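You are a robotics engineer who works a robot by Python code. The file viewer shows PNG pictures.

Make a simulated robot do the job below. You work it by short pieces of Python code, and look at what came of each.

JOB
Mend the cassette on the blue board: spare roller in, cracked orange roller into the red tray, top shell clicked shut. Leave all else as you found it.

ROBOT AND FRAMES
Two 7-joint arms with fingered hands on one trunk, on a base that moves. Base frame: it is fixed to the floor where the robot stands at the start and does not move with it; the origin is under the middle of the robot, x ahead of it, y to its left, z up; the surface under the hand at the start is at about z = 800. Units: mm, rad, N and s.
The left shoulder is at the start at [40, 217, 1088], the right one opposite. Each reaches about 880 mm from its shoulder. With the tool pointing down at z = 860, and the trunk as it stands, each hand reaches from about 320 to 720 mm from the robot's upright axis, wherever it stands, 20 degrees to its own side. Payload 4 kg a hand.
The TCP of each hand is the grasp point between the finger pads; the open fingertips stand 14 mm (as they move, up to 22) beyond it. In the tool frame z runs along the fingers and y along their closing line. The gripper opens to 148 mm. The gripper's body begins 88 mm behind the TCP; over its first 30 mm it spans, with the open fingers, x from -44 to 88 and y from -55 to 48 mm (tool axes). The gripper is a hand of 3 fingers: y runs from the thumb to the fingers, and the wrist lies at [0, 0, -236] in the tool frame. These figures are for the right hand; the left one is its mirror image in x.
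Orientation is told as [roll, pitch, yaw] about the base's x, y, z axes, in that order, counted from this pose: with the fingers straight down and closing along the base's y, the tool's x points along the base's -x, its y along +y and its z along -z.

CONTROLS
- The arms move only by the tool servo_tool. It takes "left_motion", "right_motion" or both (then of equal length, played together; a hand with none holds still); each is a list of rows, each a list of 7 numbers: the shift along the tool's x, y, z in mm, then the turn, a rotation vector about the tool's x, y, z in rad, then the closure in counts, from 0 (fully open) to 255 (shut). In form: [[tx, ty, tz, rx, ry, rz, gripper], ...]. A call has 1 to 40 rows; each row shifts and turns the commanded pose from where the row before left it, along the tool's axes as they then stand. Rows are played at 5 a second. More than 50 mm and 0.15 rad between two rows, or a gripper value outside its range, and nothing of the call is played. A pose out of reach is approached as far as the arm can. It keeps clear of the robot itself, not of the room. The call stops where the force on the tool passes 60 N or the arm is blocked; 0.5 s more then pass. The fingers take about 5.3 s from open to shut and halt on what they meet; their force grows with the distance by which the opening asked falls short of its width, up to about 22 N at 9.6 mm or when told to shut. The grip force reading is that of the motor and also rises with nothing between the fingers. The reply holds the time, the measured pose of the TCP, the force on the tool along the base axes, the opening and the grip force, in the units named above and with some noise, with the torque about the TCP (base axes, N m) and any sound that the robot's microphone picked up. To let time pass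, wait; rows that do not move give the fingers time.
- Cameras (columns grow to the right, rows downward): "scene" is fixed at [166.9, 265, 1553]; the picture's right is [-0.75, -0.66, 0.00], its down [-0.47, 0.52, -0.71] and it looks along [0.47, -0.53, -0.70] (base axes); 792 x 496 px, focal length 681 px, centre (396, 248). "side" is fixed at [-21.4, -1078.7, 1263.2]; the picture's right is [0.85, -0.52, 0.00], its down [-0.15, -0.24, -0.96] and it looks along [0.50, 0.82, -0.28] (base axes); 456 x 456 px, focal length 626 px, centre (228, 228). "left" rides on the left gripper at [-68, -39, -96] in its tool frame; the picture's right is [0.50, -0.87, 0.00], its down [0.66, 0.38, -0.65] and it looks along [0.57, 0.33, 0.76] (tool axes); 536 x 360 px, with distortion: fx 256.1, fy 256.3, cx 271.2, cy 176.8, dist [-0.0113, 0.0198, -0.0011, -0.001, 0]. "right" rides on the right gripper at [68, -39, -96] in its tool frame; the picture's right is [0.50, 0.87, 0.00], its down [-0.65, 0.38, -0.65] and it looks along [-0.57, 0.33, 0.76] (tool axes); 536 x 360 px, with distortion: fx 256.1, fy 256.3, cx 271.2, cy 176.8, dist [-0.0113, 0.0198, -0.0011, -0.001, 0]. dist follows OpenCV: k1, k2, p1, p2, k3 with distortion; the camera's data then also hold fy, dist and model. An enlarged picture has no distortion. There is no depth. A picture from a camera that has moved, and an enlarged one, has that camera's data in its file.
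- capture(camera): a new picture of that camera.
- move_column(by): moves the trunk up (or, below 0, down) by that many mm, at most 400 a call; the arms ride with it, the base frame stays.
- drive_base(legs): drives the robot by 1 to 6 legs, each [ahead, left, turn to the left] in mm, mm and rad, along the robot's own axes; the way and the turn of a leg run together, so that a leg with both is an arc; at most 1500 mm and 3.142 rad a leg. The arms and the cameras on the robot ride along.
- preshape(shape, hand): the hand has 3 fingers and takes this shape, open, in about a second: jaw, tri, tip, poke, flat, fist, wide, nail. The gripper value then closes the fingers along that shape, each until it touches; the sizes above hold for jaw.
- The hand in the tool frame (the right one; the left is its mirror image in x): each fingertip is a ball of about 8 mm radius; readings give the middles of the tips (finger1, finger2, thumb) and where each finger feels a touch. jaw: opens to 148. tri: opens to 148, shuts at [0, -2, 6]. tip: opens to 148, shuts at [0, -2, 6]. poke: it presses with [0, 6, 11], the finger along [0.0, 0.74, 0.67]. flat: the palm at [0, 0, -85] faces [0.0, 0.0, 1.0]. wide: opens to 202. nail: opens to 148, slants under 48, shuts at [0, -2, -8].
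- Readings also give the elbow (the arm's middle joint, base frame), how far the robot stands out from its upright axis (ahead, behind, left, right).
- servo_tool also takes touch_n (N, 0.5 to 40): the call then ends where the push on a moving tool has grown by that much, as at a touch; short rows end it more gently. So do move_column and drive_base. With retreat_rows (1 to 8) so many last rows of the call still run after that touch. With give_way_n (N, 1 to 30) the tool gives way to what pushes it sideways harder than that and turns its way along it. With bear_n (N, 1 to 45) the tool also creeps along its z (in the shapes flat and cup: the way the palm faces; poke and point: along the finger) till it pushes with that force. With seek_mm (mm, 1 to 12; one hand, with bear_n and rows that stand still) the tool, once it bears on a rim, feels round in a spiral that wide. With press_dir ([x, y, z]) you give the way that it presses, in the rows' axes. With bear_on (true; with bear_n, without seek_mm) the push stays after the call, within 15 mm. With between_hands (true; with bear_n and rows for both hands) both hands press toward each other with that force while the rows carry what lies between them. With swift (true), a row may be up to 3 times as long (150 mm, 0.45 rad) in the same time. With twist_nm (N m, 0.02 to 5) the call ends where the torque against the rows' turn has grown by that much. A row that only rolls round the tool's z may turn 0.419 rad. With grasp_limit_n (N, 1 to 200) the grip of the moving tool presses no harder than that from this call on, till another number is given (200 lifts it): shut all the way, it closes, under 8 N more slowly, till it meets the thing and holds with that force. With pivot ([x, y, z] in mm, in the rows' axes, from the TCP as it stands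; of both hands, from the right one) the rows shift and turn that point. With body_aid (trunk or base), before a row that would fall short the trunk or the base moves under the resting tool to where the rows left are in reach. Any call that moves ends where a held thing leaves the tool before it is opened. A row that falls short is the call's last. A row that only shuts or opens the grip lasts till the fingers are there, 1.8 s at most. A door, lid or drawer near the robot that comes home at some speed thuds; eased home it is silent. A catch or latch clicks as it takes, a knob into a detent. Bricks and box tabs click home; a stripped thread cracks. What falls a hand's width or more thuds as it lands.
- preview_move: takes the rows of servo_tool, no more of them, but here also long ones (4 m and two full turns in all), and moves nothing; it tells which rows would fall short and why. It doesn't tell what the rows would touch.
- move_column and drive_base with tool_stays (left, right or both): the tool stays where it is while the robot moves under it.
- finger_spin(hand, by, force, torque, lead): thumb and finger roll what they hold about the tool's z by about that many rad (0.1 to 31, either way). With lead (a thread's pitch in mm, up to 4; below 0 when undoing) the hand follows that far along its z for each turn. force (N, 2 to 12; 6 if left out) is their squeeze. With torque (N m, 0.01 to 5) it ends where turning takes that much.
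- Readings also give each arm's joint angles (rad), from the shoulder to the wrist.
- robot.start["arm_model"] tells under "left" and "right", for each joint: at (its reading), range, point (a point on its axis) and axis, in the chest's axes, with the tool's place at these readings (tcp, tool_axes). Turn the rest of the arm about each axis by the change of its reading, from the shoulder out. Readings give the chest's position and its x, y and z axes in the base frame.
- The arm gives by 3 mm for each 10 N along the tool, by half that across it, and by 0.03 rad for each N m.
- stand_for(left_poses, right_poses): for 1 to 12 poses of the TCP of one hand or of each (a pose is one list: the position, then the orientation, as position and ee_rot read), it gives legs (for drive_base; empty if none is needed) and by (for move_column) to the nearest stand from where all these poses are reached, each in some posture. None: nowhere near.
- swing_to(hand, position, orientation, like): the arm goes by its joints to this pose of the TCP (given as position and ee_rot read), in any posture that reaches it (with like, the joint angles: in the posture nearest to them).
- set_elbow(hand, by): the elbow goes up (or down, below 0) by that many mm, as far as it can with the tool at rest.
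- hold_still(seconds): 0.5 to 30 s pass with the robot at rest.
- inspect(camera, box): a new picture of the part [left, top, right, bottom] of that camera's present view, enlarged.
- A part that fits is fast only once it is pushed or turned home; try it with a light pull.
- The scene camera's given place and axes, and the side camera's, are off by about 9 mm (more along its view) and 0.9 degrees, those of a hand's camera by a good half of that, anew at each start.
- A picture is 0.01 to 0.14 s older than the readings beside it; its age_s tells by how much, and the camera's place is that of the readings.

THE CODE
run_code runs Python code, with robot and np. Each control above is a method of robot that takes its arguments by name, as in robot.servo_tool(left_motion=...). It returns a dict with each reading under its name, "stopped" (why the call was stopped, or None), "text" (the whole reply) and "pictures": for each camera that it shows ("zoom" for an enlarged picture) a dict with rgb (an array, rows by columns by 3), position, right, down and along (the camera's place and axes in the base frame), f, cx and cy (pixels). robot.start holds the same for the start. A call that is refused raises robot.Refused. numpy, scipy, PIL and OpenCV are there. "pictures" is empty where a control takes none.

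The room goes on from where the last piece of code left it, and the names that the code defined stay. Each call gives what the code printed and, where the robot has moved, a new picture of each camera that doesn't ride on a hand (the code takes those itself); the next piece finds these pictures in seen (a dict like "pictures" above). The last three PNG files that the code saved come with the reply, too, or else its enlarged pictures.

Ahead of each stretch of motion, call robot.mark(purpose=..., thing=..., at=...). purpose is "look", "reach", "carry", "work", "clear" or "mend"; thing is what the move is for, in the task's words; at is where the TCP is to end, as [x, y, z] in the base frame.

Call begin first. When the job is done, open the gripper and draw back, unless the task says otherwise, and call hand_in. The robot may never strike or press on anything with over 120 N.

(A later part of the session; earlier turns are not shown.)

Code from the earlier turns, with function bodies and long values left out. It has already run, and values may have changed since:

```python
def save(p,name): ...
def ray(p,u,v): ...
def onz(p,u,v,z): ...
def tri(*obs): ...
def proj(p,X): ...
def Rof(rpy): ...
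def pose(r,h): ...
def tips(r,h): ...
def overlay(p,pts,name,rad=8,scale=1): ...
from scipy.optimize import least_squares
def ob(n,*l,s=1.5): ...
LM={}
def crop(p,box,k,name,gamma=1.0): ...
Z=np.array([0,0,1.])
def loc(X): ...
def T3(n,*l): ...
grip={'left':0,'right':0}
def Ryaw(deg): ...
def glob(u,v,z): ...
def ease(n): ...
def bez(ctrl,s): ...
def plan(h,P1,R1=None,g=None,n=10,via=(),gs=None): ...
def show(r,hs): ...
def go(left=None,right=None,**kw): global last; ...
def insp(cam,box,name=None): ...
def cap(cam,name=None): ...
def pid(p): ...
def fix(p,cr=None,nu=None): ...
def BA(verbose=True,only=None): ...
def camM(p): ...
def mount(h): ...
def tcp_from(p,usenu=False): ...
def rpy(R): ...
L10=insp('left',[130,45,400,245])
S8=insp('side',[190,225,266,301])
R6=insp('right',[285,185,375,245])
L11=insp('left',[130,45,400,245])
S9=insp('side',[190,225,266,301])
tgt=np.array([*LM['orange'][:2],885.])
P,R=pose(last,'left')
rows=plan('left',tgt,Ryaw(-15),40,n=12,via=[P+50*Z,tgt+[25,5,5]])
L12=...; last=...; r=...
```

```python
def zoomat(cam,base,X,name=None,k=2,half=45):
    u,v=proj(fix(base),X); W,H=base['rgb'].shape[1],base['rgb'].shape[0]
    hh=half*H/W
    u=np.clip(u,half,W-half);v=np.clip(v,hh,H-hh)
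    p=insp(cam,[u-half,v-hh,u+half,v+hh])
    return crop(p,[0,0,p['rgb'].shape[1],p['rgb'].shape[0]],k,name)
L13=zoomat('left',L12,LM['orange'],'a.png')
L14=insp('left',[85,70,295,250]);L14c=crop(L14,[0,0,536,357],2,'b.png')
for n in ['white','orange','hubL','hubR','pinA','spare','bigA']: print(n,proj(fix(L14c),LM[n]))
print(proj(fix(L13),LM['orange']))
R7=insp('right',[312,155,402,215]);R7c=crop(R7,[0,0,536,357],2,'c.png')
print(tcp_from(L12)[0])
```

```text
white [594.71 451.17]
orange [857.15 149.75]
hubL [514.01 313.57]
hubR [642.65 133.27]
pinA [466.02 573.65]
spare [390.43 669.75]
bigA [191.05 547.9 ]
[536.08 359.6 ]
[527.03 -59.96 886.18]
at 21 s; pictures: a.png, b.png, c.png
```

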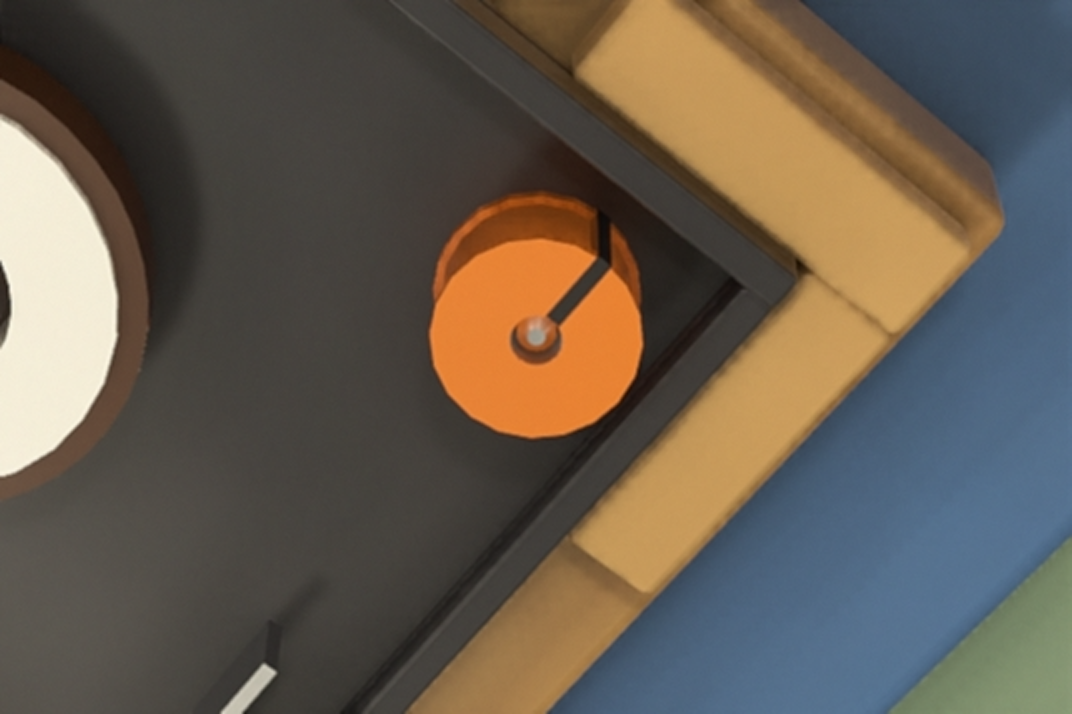

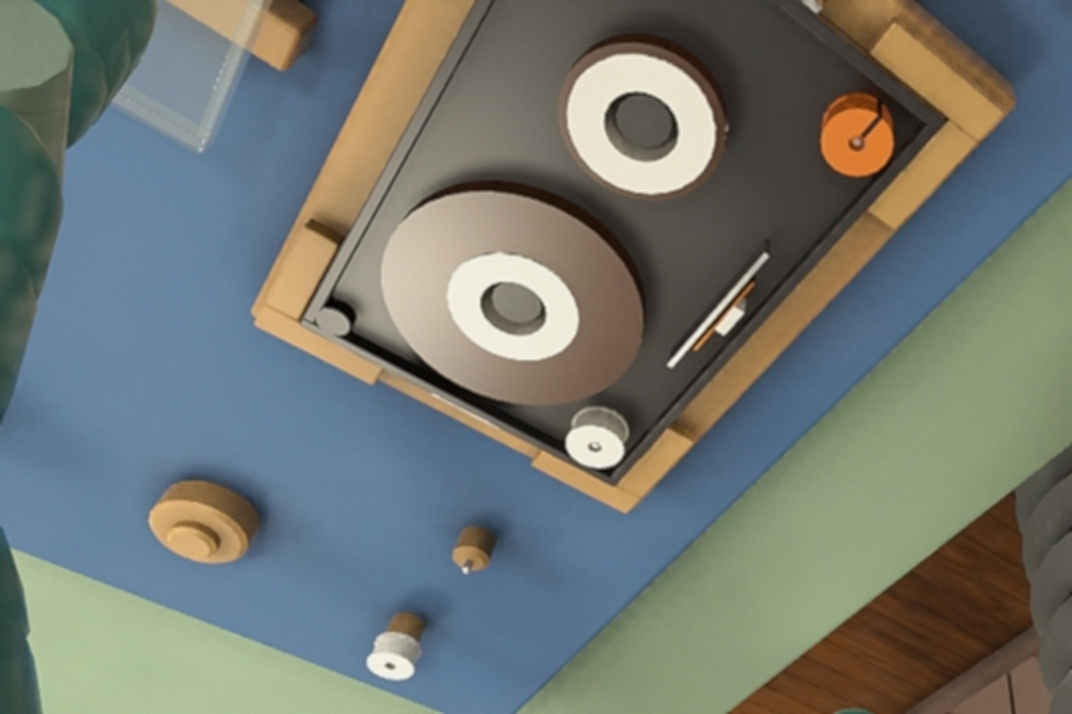

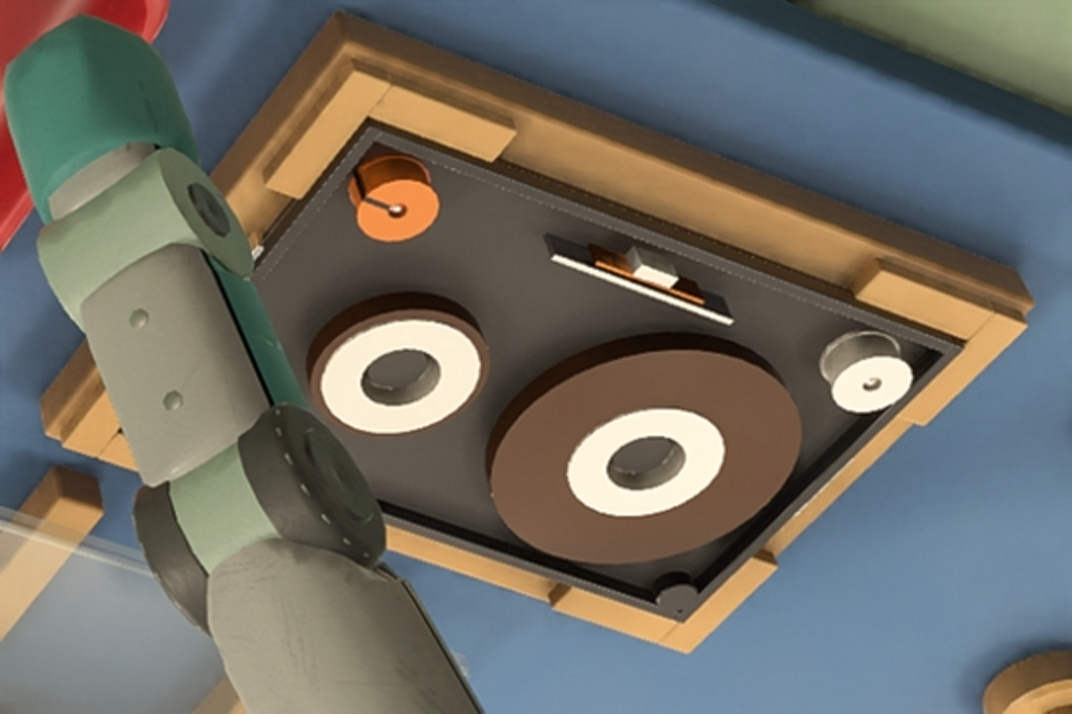

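```python
for n,u,v in [('white',594.5,446.5),('hubL',513,308.5),('hubR',642,126),('pinA',466,570),('spare',390,666),('bigA',188,543)]: ob(n,(L14c,u,v),s=1.5)
ob('orange',(L13,536,339),s=2)
ob('f1',(L13,893,334),(R7c,390,83),s=3);ob('f2',(L13,645,596),(R7c,516,131),s=3);ob('f3',(L13,574,73),(R7c,298,199),s=3)
BA(only=['orange','white','spare','f1','f2','f3','hubR'])
def here(p):
    global last
    P,R=tcp_from(p,True); last=dict(last); last[p['cam']+'_position']=P; last[p['cam']+'_ee_rot']=rpy(R)
    print('here',P,rpy(R)*1000); return P,R
here(L12)
tgt=np.array([*LM['orange'][:2],851.])
rows=plan('left',tgt,Ryaw(-25),214,n=23)
r=go(left=rows)
L15=cap('left');here(L15);overlay(fix(L15),tips(last,'left'),'a.png',scale=2)
S11=insp('side',[155,215,231,291]);overlay(fix(S11),tips(last,'left'),'b.png',scale=2)
C4=insp('scene',[290,350,422,433],'c.png')
```

```text
scene [ 0.76 -0.53 -1.21] [ -1.43  -8.75 -13.01] sd [0.27 0.28 0.18] [4.14 3.96 2.44]
side [-0.09  0.2  -0.06] [ 1.49 -1.12 -8.76] sd [0.17 0.15 0.25] [3.2  3.59 5.19]
left [-0.03  0.19 -0.47] [ 0.83 -1.36 12.52] sd [0.23 0.21 0.12] [0.88 0.86 0.75]
right [-0.15 -0.26 -0.27] [ 2.3  -1.57 -2.2 ] sd [0.25 0.22 0.21] [1.52 1.72 2.17]
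f1 [513.82 -74.41 823.76] [0.78 0.74 1.36]
f2 [511.55 -54.44 823.86] [0.79 0.82 1.37]
f3 [535.48 -71.99 823.77] [0.72 0.77 1.47]
hubR [552.37 -40.62 827.26] [0.64 0.7  0.79]
orange [528.14 -62.18 828.02] [0.63 0.68 0.77]
spare [510.44 111.53 826.51] [0.71 0.79 0.84]
white [519.07  17.08 828.05] [0.64 0.72 0.75]
left [ 572.1  101.1 1069.7] [ 0.75  0.18 -0.02] [ 0.04 -0.24 -0.17]
left [ 582.3 -115.2  982.3] [-0.38  0.02  0.02] [-0.01  0.44  0.15]
left [616.7 -62.8 972.9] [-0.05  0.51  0.13] [0.23 0.11 0.28]
left [618.8 -60.6 932.9] [-0.39 -0.53 -0.54] [-0.17 -0.29 -0.24]
right [ 362.2 -296.8 1141.8] [-0.04  0.09  0.02] [ 0.01  0.01 -0.  ]
right [ 362.4 -296.4 1141.7] [-0.11 -0.36 -0.19] [-0.03 -0.01 -0.  ]
rms 0.3784459760303113 worst [('labFL', 'right', array([-1.25,  0.43])), ('hubL', 'side', array([1.18, 0.58])), ('labFR', 'side', array([1.  , 0.52])), ('labNL', 'side', array([-0.95, -0.46]))]
here [526.74 -59.64 886.35] [   0.56   -1.72 -259.81]
t 26.7 stopped None
left {'position': [528.0, -62.4, 849.1], 'ee_rot': [0.003, 0.005, -0.437], 'contact_force': [-0.3, -0.5, 0.1], 'ft_torque': [0.0, -0.01, -0.04], 'opening': 22.8, 'gripper_force': 0.1, 'shape': 'nail', 'fingertips': [[-16.2, 9.1, -8.2], [17.0, 9.0, -8.7], [0.4, -20.1, -7.9]], 'joint angles': [1.66, 0.01, -1.717, 1.264, -1.988, 1.759, -1.312], "joints allow a turn about the tool's z of": [1.745, -4.712]}
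here [528.32 -62.24 850.34] [   1.88    0.99 -436.79]
at 27 s; pictures: scene, side, a.png, b.png, c.png
```

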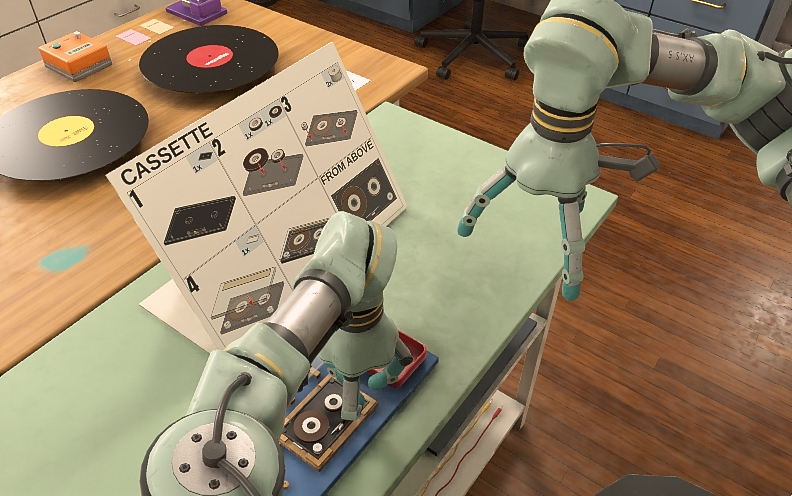

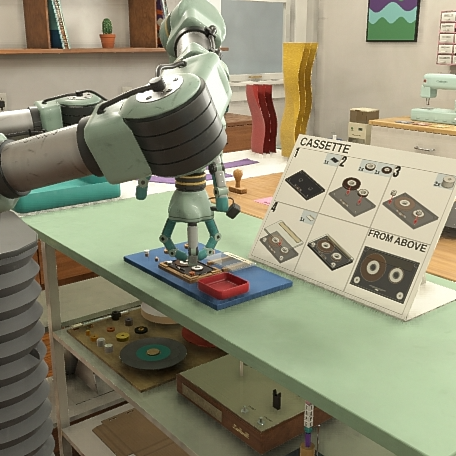

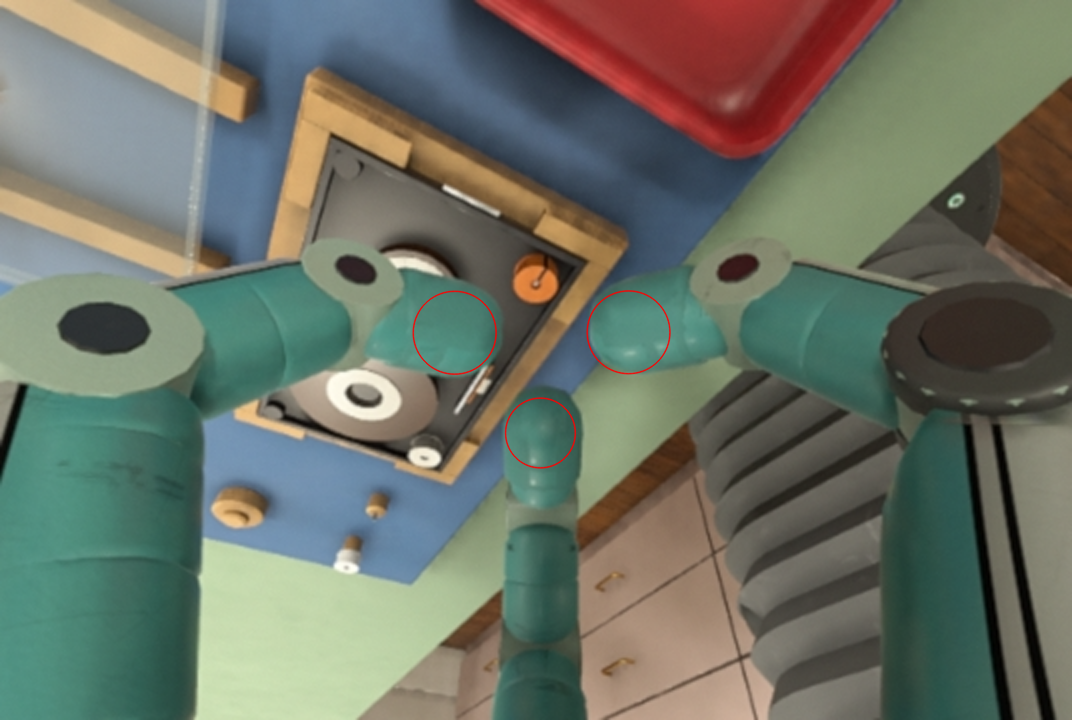

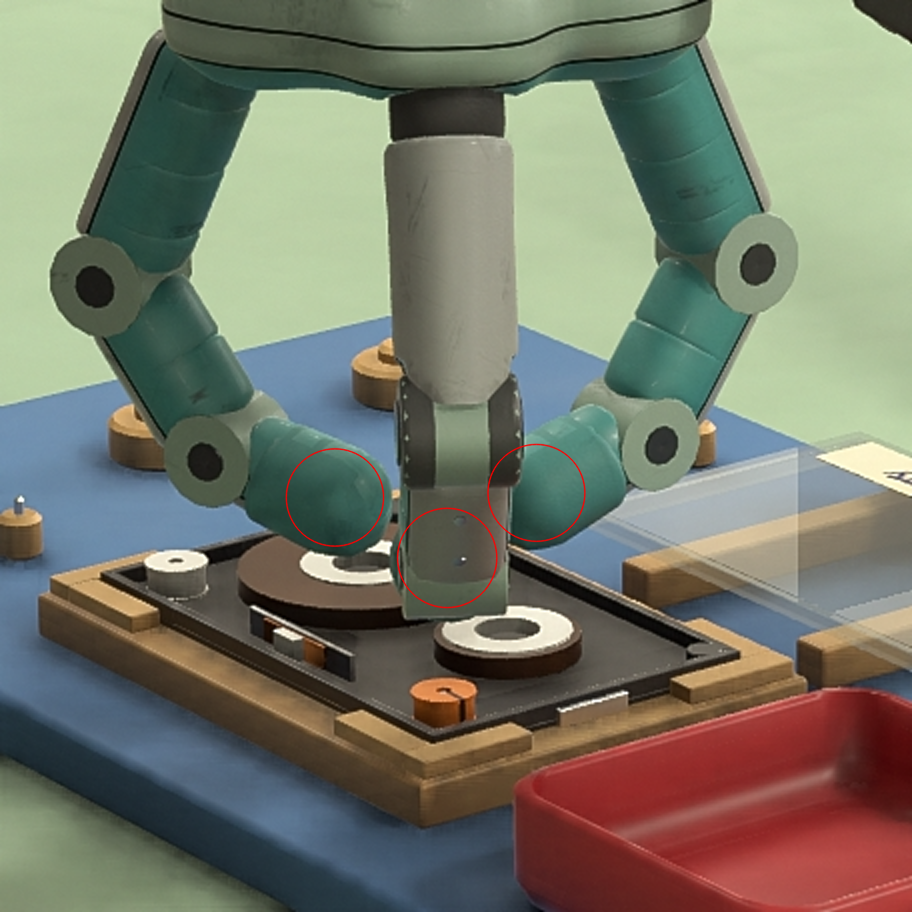

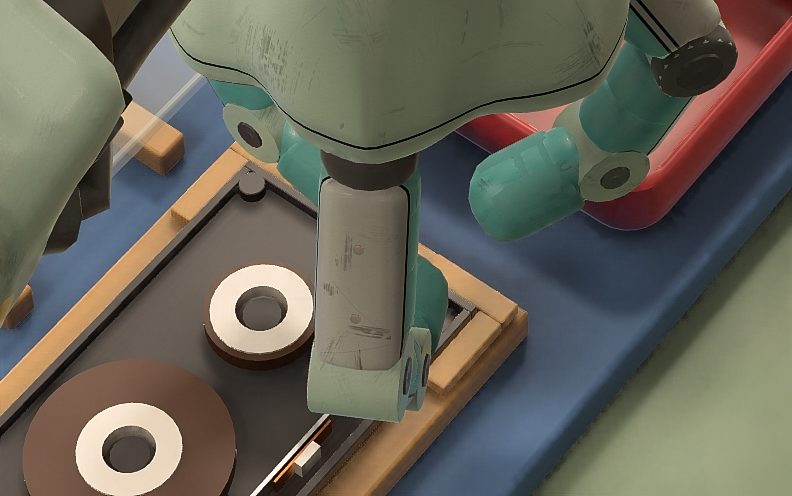

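```python
L16=insp('left',[211,105,331,225]);L16c=crop(L16,[0,0,536,357],2,'a.png')
for n in ['orange','f1','f2','f3']: print(n,proj(fix(L16c),LM[n]))
L17=insp('left',[100,175,250,295]);L17c=crop(L17,[0,0,536,357],2,'b.png')
for n in ['white','hubL','pinA','spare','bigA']: print(n,proj(fix(L17c),LM[n]))
R8=insp('right',[295,155,385,215]);_=overlay(fix(R8),tips(last,'left'),'c.png',scale=2)
print([proj(fix(L16c),t) for t in tips(last,'left')])
```

```text
orange [525.61 228.01]
f1 [745.48 184.47]
f2 [623.88 347.33]
f3 [521.73  71.59]
white [761.46 324.15]
hubL [582.23 140.17]
pinA [609.62 507.76]
spare [527.55 652.18]
bigA [190.47 514.01]
[array([273.38, 362.89]), array([528.69, 661.2 ]), array([791.06, 361.58])]
at 27 s; pictures: a.png, b.png, c.png
```

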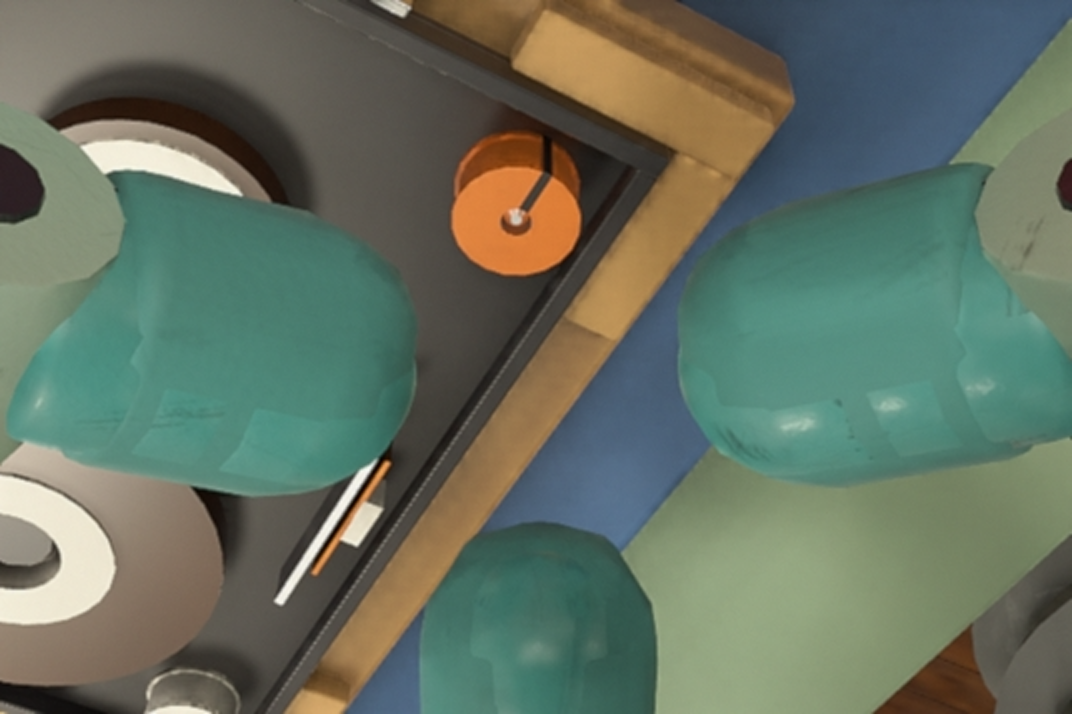

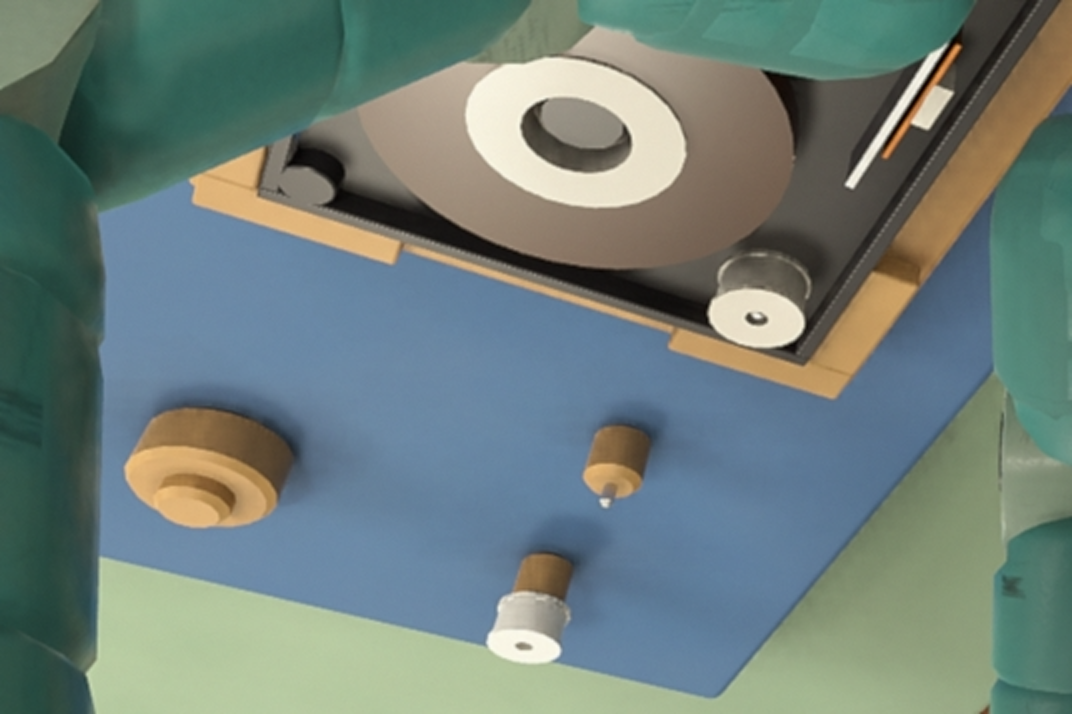

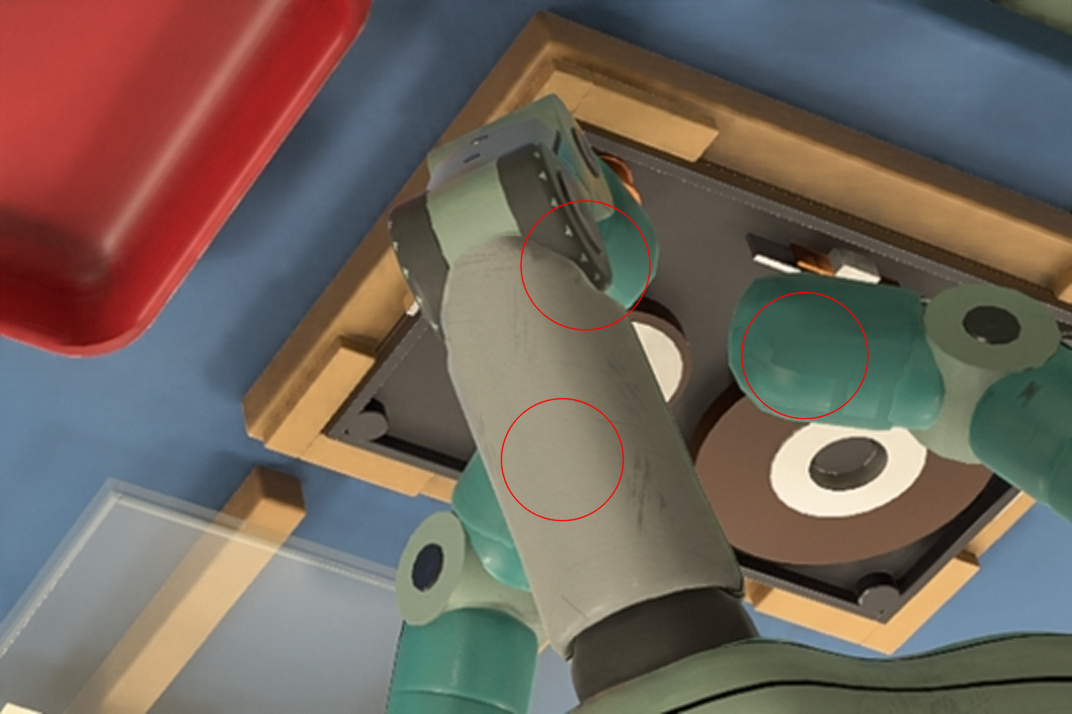

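```python
for n,u,v in [('orange',516.5,221.5),('f1',738,178),('f2',616,341),('f3',512,66)]: ob(n,(L16c,u,v),s=2)
for n,u,v in [('white',757,319),('hubL',576,135),('pinA',604.5,503),('spare',524,646.5),('bigA',188,510)]: ob(n,(L17c,u,v),s=1.5)
BA(only=['orange','white','spare','f1','f2','f3','hubR'])
P,R=here(L15)
h2=lambda u,v:((u+.5)/2-.5,(v+.5)/2-.5)
ang={'f1':150,'f2':30,'th':270}
def hubpt(f,toward,r,z,w):
    a=np.radians(ang[f]);e=np.array([np.cos(a),np.sin(a),0]);t=np.array([-np.sin(a),np.cos(a),0])
    b=np.radians(ang[toward]);s=np.sign(t@[np.cos(b),np.sin(b),0])
    return r*e+s*w*t+[0,0,z]
HB=[('f2','th',0,S11,h2(205,459)),('f2','th',0,R8,h2(992,325)),('f2','th',0,C4,(425,358)),
    ('f1','th',0,S11,h2(660,446)),('f1','th',0,R8,h2(427,567)),('f1','th',0,L15,h2(355,269)),('f1','f2',0,C4,(248,135)),
    ('th','f2',0,C4,(614,178)),('th','f1',0,L15,h2(738,267))]
def rs(x):
    out=[]
    for f,t,k,p,uv in HB:
        X=P+R@(hubpt(f,t,*x[2:5])+[x[0],x[1],0]);o,d=ray(fix(p),*uv)
        out.append((X-o)-d*((X-o)@d))
    return np.concatenate(out)
so=least_squares(rs,[0,0,38,-20,9]);print(so.x);print(so.fun.reshape(-1,3))
print('roller in tool',R.T@(LM['orange']-P))
```

```text
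scene [ 0.86 -0.51 -1.22] [ -1.57  -7.57 -12.78] sd [0.26 0.27 0.18] [4.09 3.91 2.37]
side [-0.07  0.21 -0.14] [ 1.66 -0.93 -9.63] sd [0.17 0.15 0.24] [3.17 3.57 5.12]
left [-0.03  0.17 -0.5 ] [ 1.29 -1.51 12.21] sd [0.19 0.19 0.12] [0.77 0.77 0.73]
right [-0.17 -0.28 -0.32] [ 1.89 -1.63 -2.48] sd [0.25 0.22 0.2 ] [1.5  1.71 2.13]
f1 [514.04 -74.92 823.84] [0.64 0.65 1.15]
f2 [511.8  -54.92 823.9 ] [0.65 0.71 1.13]
f3 [535.75 -72.45 823.98] [0.61 0.69 1.23]
hubR [552.56 -41.1  827.37] [0.58 0.61 0.77]
orange [528.37 -62.66 828.11] [0.55 0.59 0.76]
spare [510.56 111.1  826.47] [0.64 0.7  0.82]
white [519.19  16.6  828.09] [0.57 0.63 0.74]
left [ 572.1  101.1 1069.7] [ 0.82  0.17 -0.09] [ 0.02 -0.25 -0.19]
left [ 573.2 -126.6  946.2] [-0.64 -0.26  0.06] [ 0.37  0.32 -0.11]
left [ 582.3 -115.2  982.3] [-0.13  0.16 -0.27] [-0.22  0.26  0.17]
left [616.7 -62.8 972.9] [0.18 0.64 0.32] [0.18 0.04 0.34]
left [618.8 -60.6 932.9] [-0.3  -0.52 -0.47] [-0.22 -0.35 -0.2 ]
right [ 362.2 -296.8 1141.8] [-0.1   0.05  0.02] [ 0.01  0.02 -0.  ]
right [ 362.4 -296.4 1141.7] [-0.08 -0.35 -0.22] [-0.04 -0.02 -0.01]
rms 0.3807012640579264 worst [('hubL', 'side', array([1.22, 0.56])), ('labFL', 'right', array([-1.26,  0.4 ])), (array([551.48, -83.85, 869.4 ]), 'side', array([-1.14, -0.29])), ('labFR', 'side', array([1.04, 0.53]))]
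here [527.91 -62.31 850.63] [   2.34    1.48 -437.  ]
[ -0.32  -2.55  38.92 -15.72   8.61]
[[-0.22  0.14  0.08]
 [ 0.24 -0.26 -0.12]
 [-1.49  0.66 -1.  ]
 [ 0.82 -0.3   0.45]
 [ 0.23 -0.16  0.04]
 [-0.69 -0.45 -0.34]
 [ 0.06 -0.84  0.42]
 [ 0.84  0.11  0.35]
 [ 0.22  1.1   0.12]]
roller in tool [-0.6  -0.18 22.52]
at 27 s; pictures: none, as the robot has not moved
```

```python
T3('rim corner',(L13,796,282),(L16c,667,157),(R7c,372,122),(S11,*h2(432,735)))
dz=np.array([2,4,4.5,4,3,2,1.5,1,0.8,0.6,0.5,0.5]);print(dz.sum())
sh=np.array([.2,.3,.3,.2]+[0]*8)
rows=[[-0.3*s,2.1*s,d,-0.0012*s,0,0,231] for s,d in zip(sh,dz)]
r=go(left=rows,touch_n=2)
L18=cap('left');here(L18)
L19=insp('left',[211,125,331,245]);L19c=crop(L19,[0,0,536,357],2,'a.png')
S12=insp('side',[155,225,231,301]);S12c=crop(S12,[100,150,360,350],4,'b.png')
R9=insp('right',[295,140,385,200]);R9c=crop(R9,[0,0,536,357],2,'c.png')
```

```text
rim corner [520.28 -73.32 824.86] local [ -9.45 -50.62 824.86] [0.13, 0.38, 0.43, 0.32]
24.400000000000002
t 29.5 stopped None
left {'position': [528.8, -59.7, 826.0], 'ee_rot': [0.003, 0.005, -0.437], 'contact_force': [-0.7, -0.3, -1.4], 'ft_torque': [0.0, 0.0, 0.0], 'opening': 14.0, 'gripper_force': 0.0, 'shape': 'nail', 'fingertips': [[-13.0, 7.7, -9.4], [13.1, 7.7, -7.4], [0.5, -14.8, -7.6]], 'joint angles': [1.62, 0.012, -1.733, 1.26, -2.004, 1.723, -1.299], "joints allow a turn about the tool's z of": [1.745, -4.712]}
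here [527.86 -60.39 826.35] [   1.36    2.92 -437.21]
at 30 s; pictures: scene, side, a.png, b.png, c.png
```

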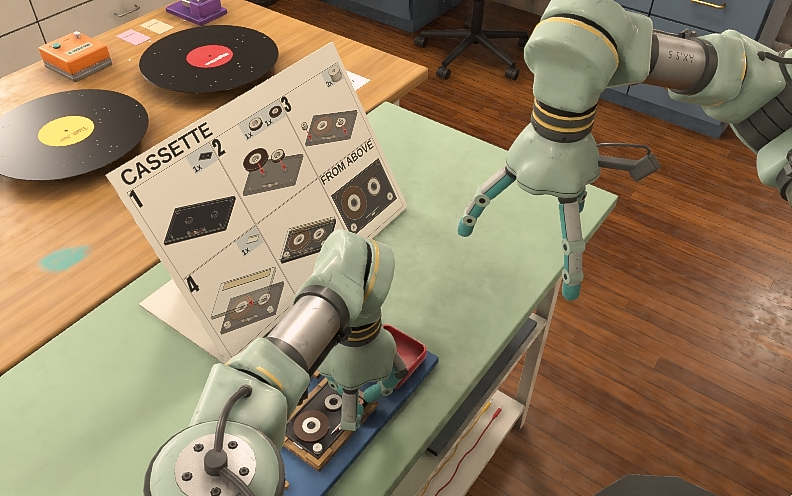

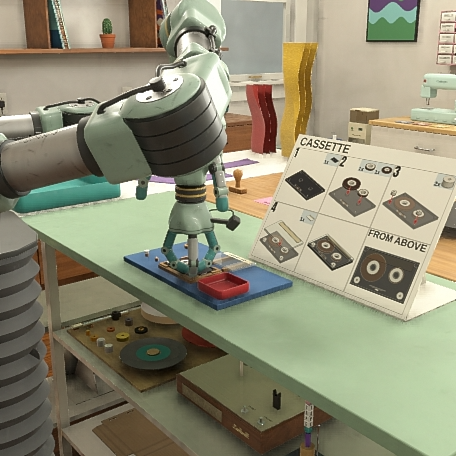

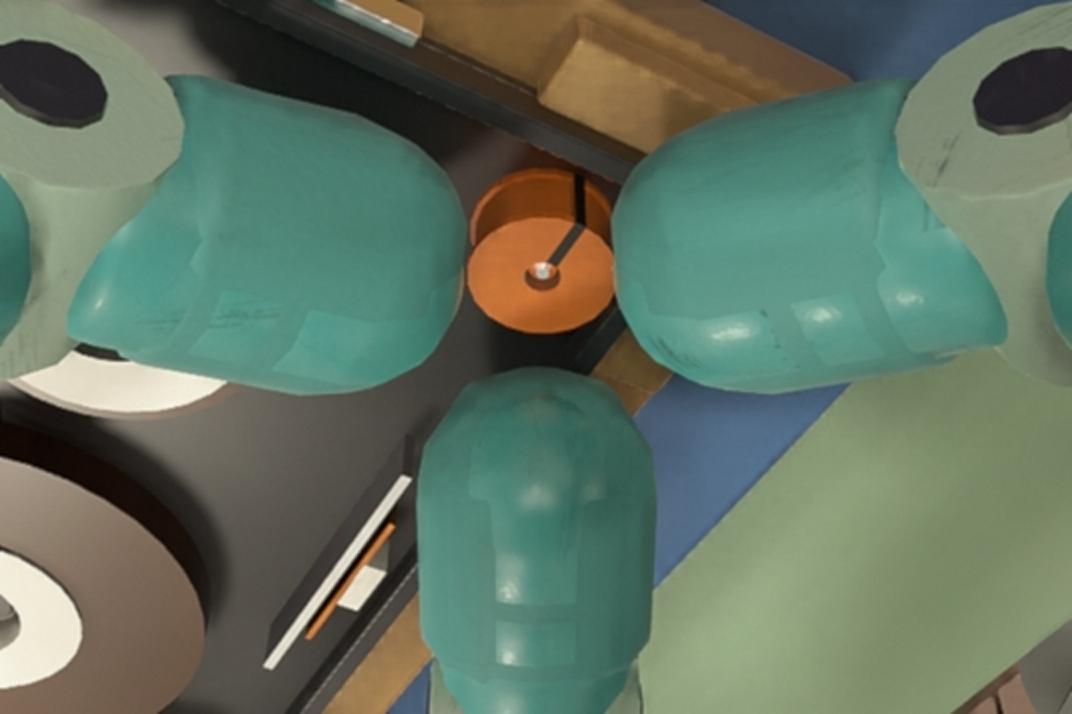

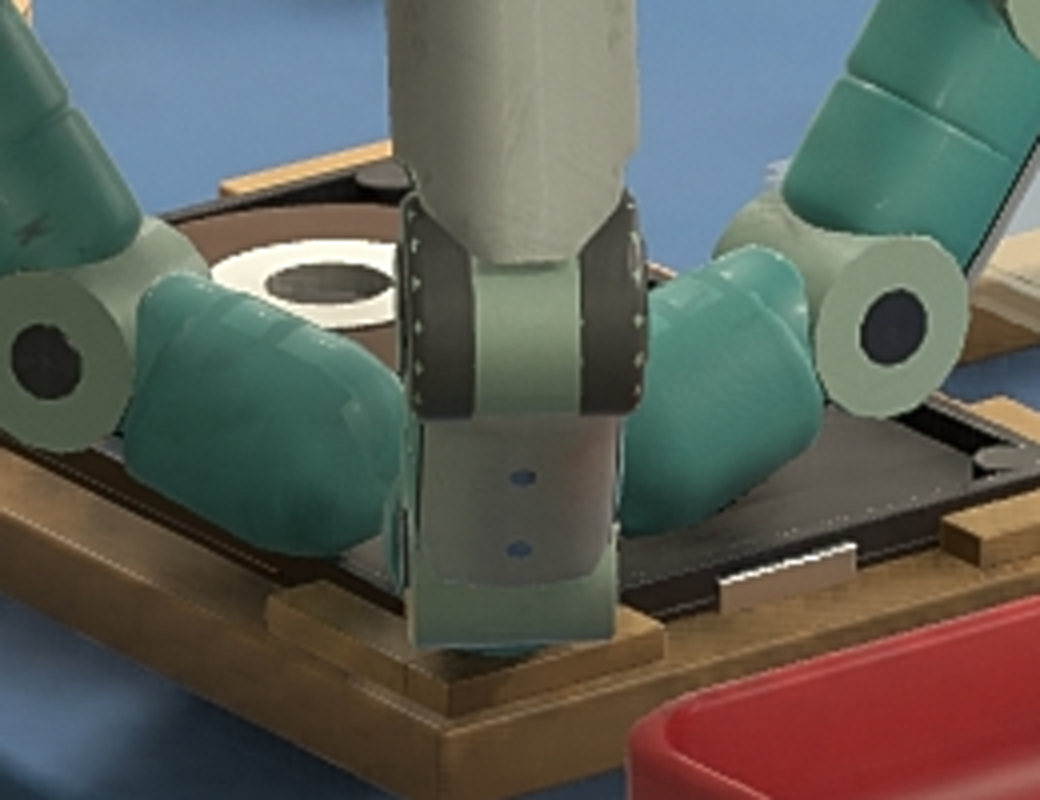

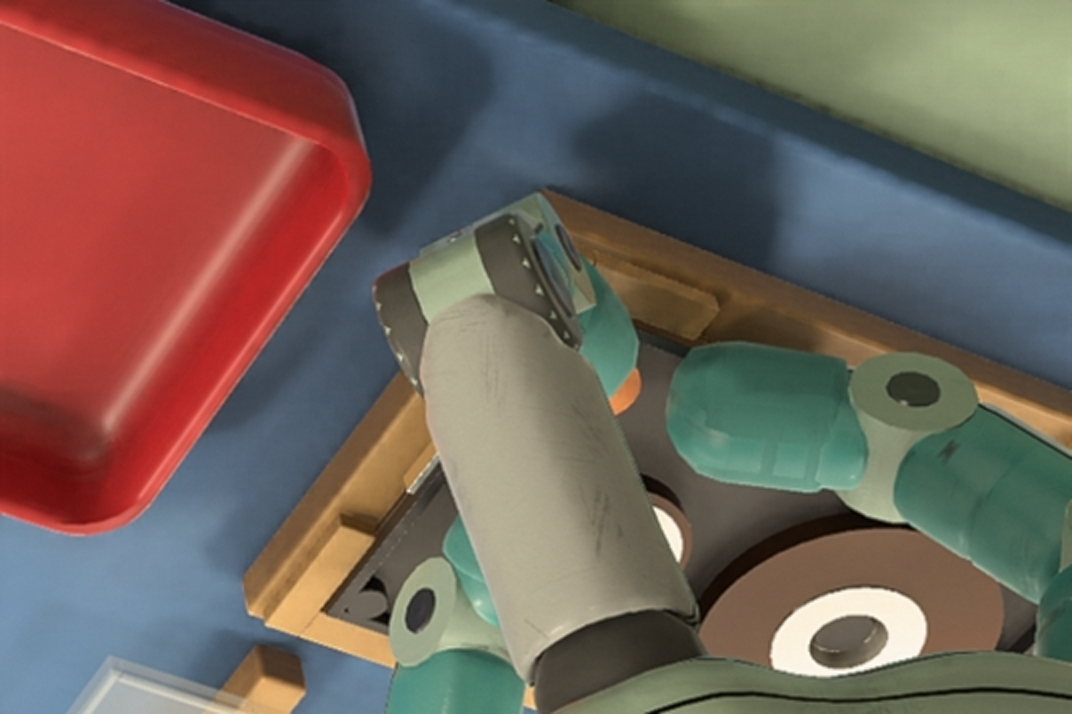

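```python
for n,u,v in [('orange',542.5,276),('f2',661,392),('f3',538,99)]: ob(n,(L19c,u,v),s=2)
ob('shR',(L13,268,668),(R7c,553,258),(L19c,405,480),(L14c,767,255),s=2);ob('shL',(R7c,731,321),(L19c,268,668),(L16c,279,603),(L14c,670,366),s=2)
BA(verbose=False)
P,R=here(L18)
def hubfit(HB,P,R):
    def rs(x):
        out=[]
        for f,t,p,uv in HB:
            X=P+R@(hubpt(f,t,*x[2:5])+[x[0],x[1],0]);o,d=ray(fix(p),*uv)
            out.append((X-o)-d*((X-o)@d))
        return np.concatenate(out)
    so=least_squares(rs,[0,0,38,-20,9]);print(so.x);print(so.fun.reshape(-1,3));return so.x
C5=insp('scene',[290,365,422,448],'c.png')
HB=[('f2','th',S12c,(46,362)),('f2','th',R9c,(912,389)),('f1','th',S12c,(893,327)),('f1','th',R9c,(420,610)),('f1','th',L19c,(48,82)),('th','f1',L19c,(1031,89))]
hubfit(HB,P,R)
print('roller in tool',R.T@(LM['orange']-P))
```

```text
rms 0.40018488299958543 worst [('f2', 'left', array([-1.83,  0.54])), ('labFL', 'right', array([-1.29,  0.41])), ('hubL', 'side', array([1.17, 0.59])), ('labFR', 'side', array([1.03, 0.52]))]
here [528.51 -60.01 826.21] [   1.37    3.04 -437.67]
[ -0.09  -1.58  35.72 -14.7    8.27]
[[ 0.03  0.06  0.19]
 [ 0.04  0.09  0.09]
 [-0.09 -0.05 -0.24]
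 [ 0.03  0.05  0.06]
 [-0.04 -0.12 -0.09]
 [ 0.02 -0.03 -0.03]]
roller in tool [-0.56 -2.32 -1.89]
at 30 s; pictures: c.png
```

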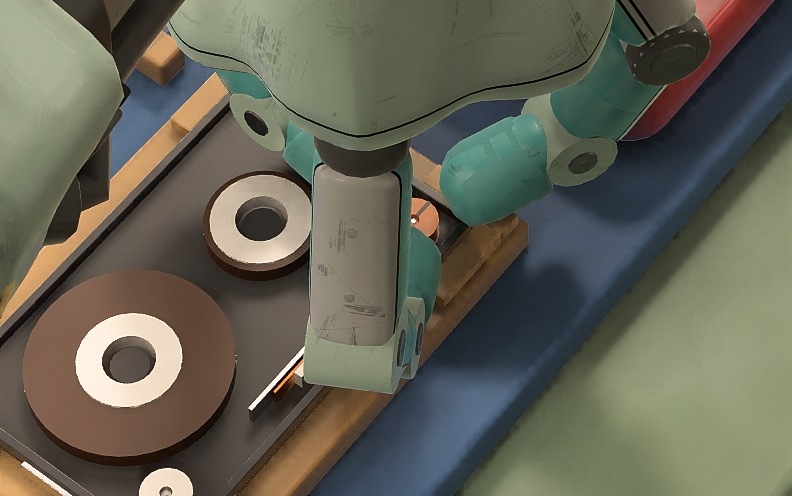

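```python
rows=[[-0.47,-0.74,0.3,0,0,0,231]]+[[0,0,0,0,0,0,231]]*3
r=go(left=rows,bear_n=1.5)
L20=cap('left');here(L20)
L21=insp('left',[211,125,331,245]);L21c=crop(L21,[0,0,536,357],2,'a.png')
S13=insp('side',[155,225,231,301]);S13c=crop(S13,[100,150,360,350],4,'b.png')
```

```text
t 30.6 stopped None
left {'position': [528.0, -60.8, 823.8], 'ee_rot': [0.002, 0.005, -0.437], 'contact_force': [-0.7, 0.0, 2.5], 'mean force': [0.19, 0.17, 0.58], 'ft_torque': [0.06, 0.02, 0.01], 'opening': 14.1, 'gripper_force': 0.0, 'shape': 'nail', 'fingertips': [[-13.0, 7.7, -9.4], [13.1, 7.7, -7.4], [0.5, -14.8, -7.6]], 'touch': [None, [12.9, 7.3, 0.3], None], 'joint angles': [1.616, 0.007, -1.733, 1.253, -2.005, 1.719, -1.299], "joints allow a turn about the tool's z of": [1.745, -4.712]}
here [528.03 -60.52 825.19] [   1.09    3.62 -436.41]
at 31 s; pictures: scene, side, a.png, b.png
```

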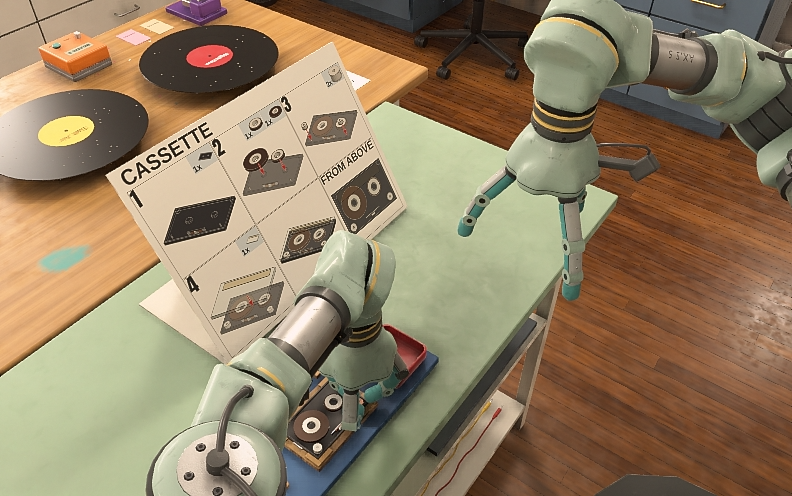

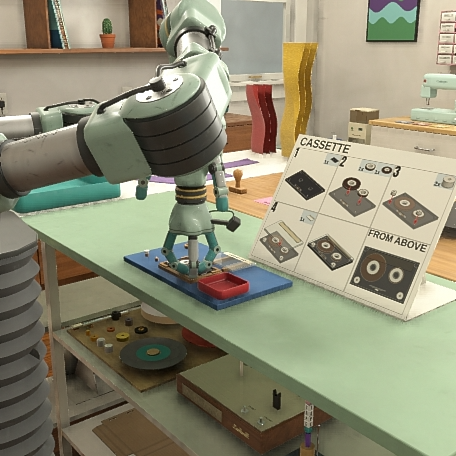

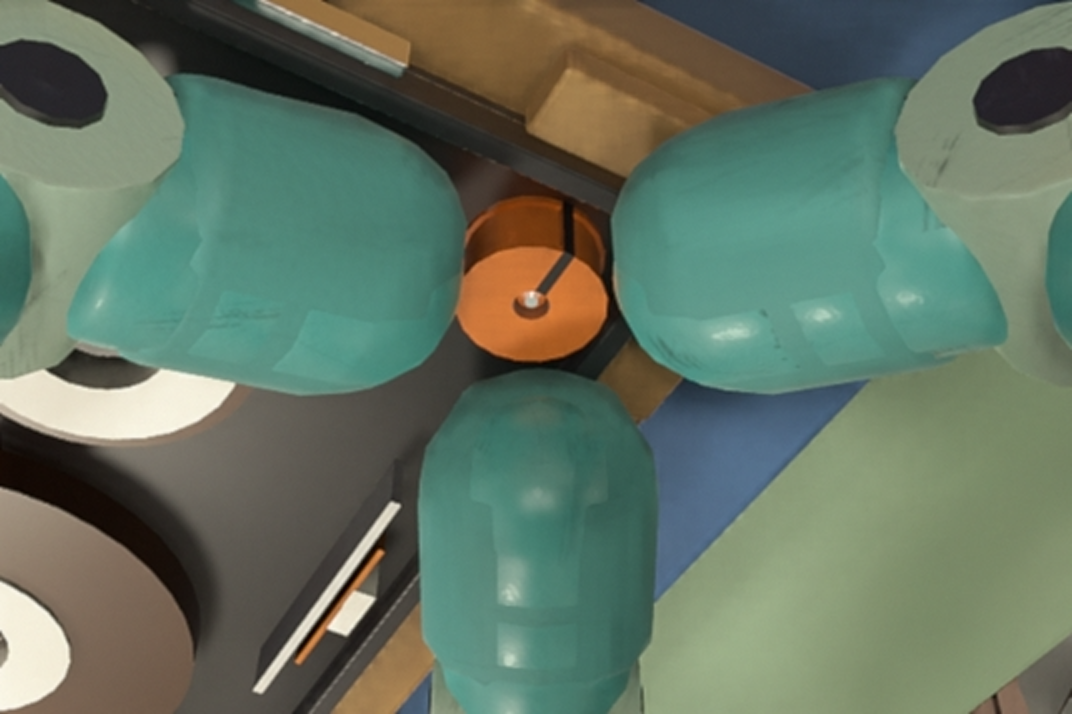

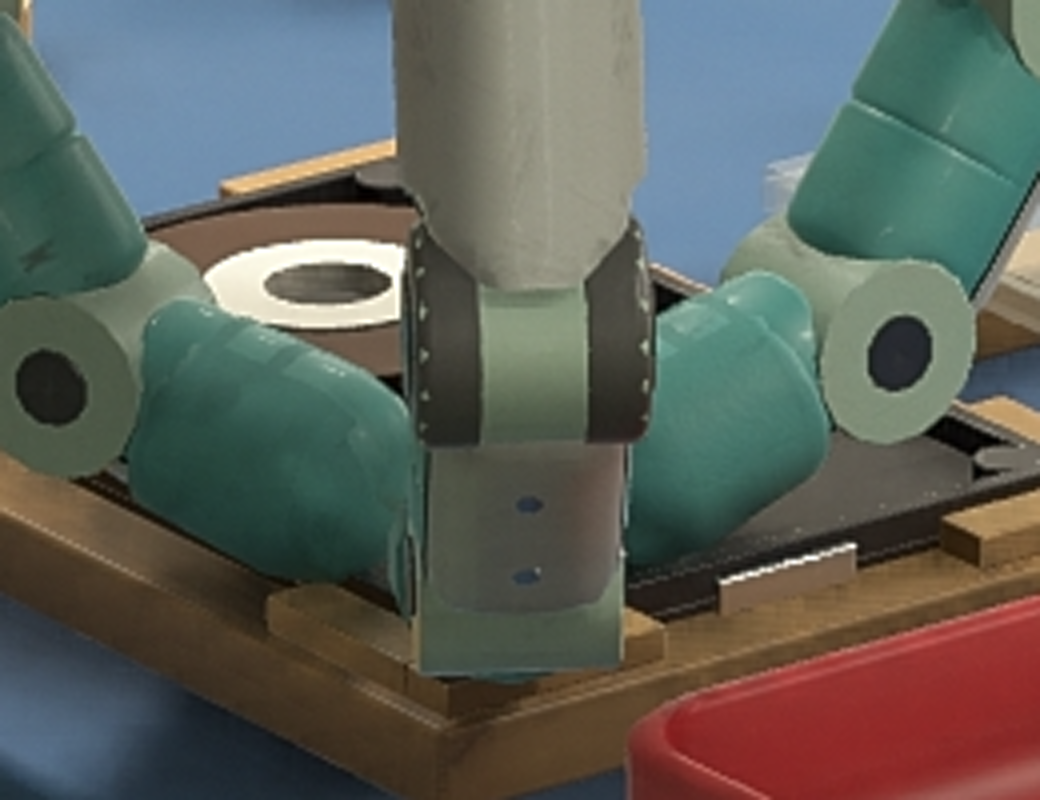

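```python
rows=[[0,0,0,0,0,0,255]]*3
r=go(left=rows,grasp_limit_n=4)
L22=cap('left');here(L22)
L23=insp('left',[211,125,331,245]);L23c=crop(L23,[0,0,536,357],2,'a.png')
S14=insp('side',[155,225,231,301]);S14c=crop(S14,[100,150,360,350],4,'b.png')
```

```text
t 31.9 stopped None
left {'position': [527.9, -60.8, 823.9], 'ee_rot': [0.003, 0.004, -0.438], 'contact_force': [0.4, -1.1, 1.6], 'mean force': [0.04, -0.02, 2.4], 'ft_torque': [0.04, -0.01, 0.0], 'opening': 5.4, 'gripper_force': 4.3, 'shape': 'nail', 'fingertips': [[-9.6, 5.0, -9.2], [8.8, 4.8, -8.0], [0.0, -9.8, -9.5]], 'touch': [[-4.0, 3.5, -2.4], [5.4, 2.7, -2.4], [0.7, -4.9, -1.8]], 'joint angles': [1.616, 0.009, -1.733, 1.255, -2.005, 1.719, -1.299], "joints allow a turn about the tool's z of": [1.745, -4.712]}
here [527.95 -60.43 825.28] [   0.83    3.61 -436.8 ]
at 32 s; pictures: scene, side, a.png, b.png
```

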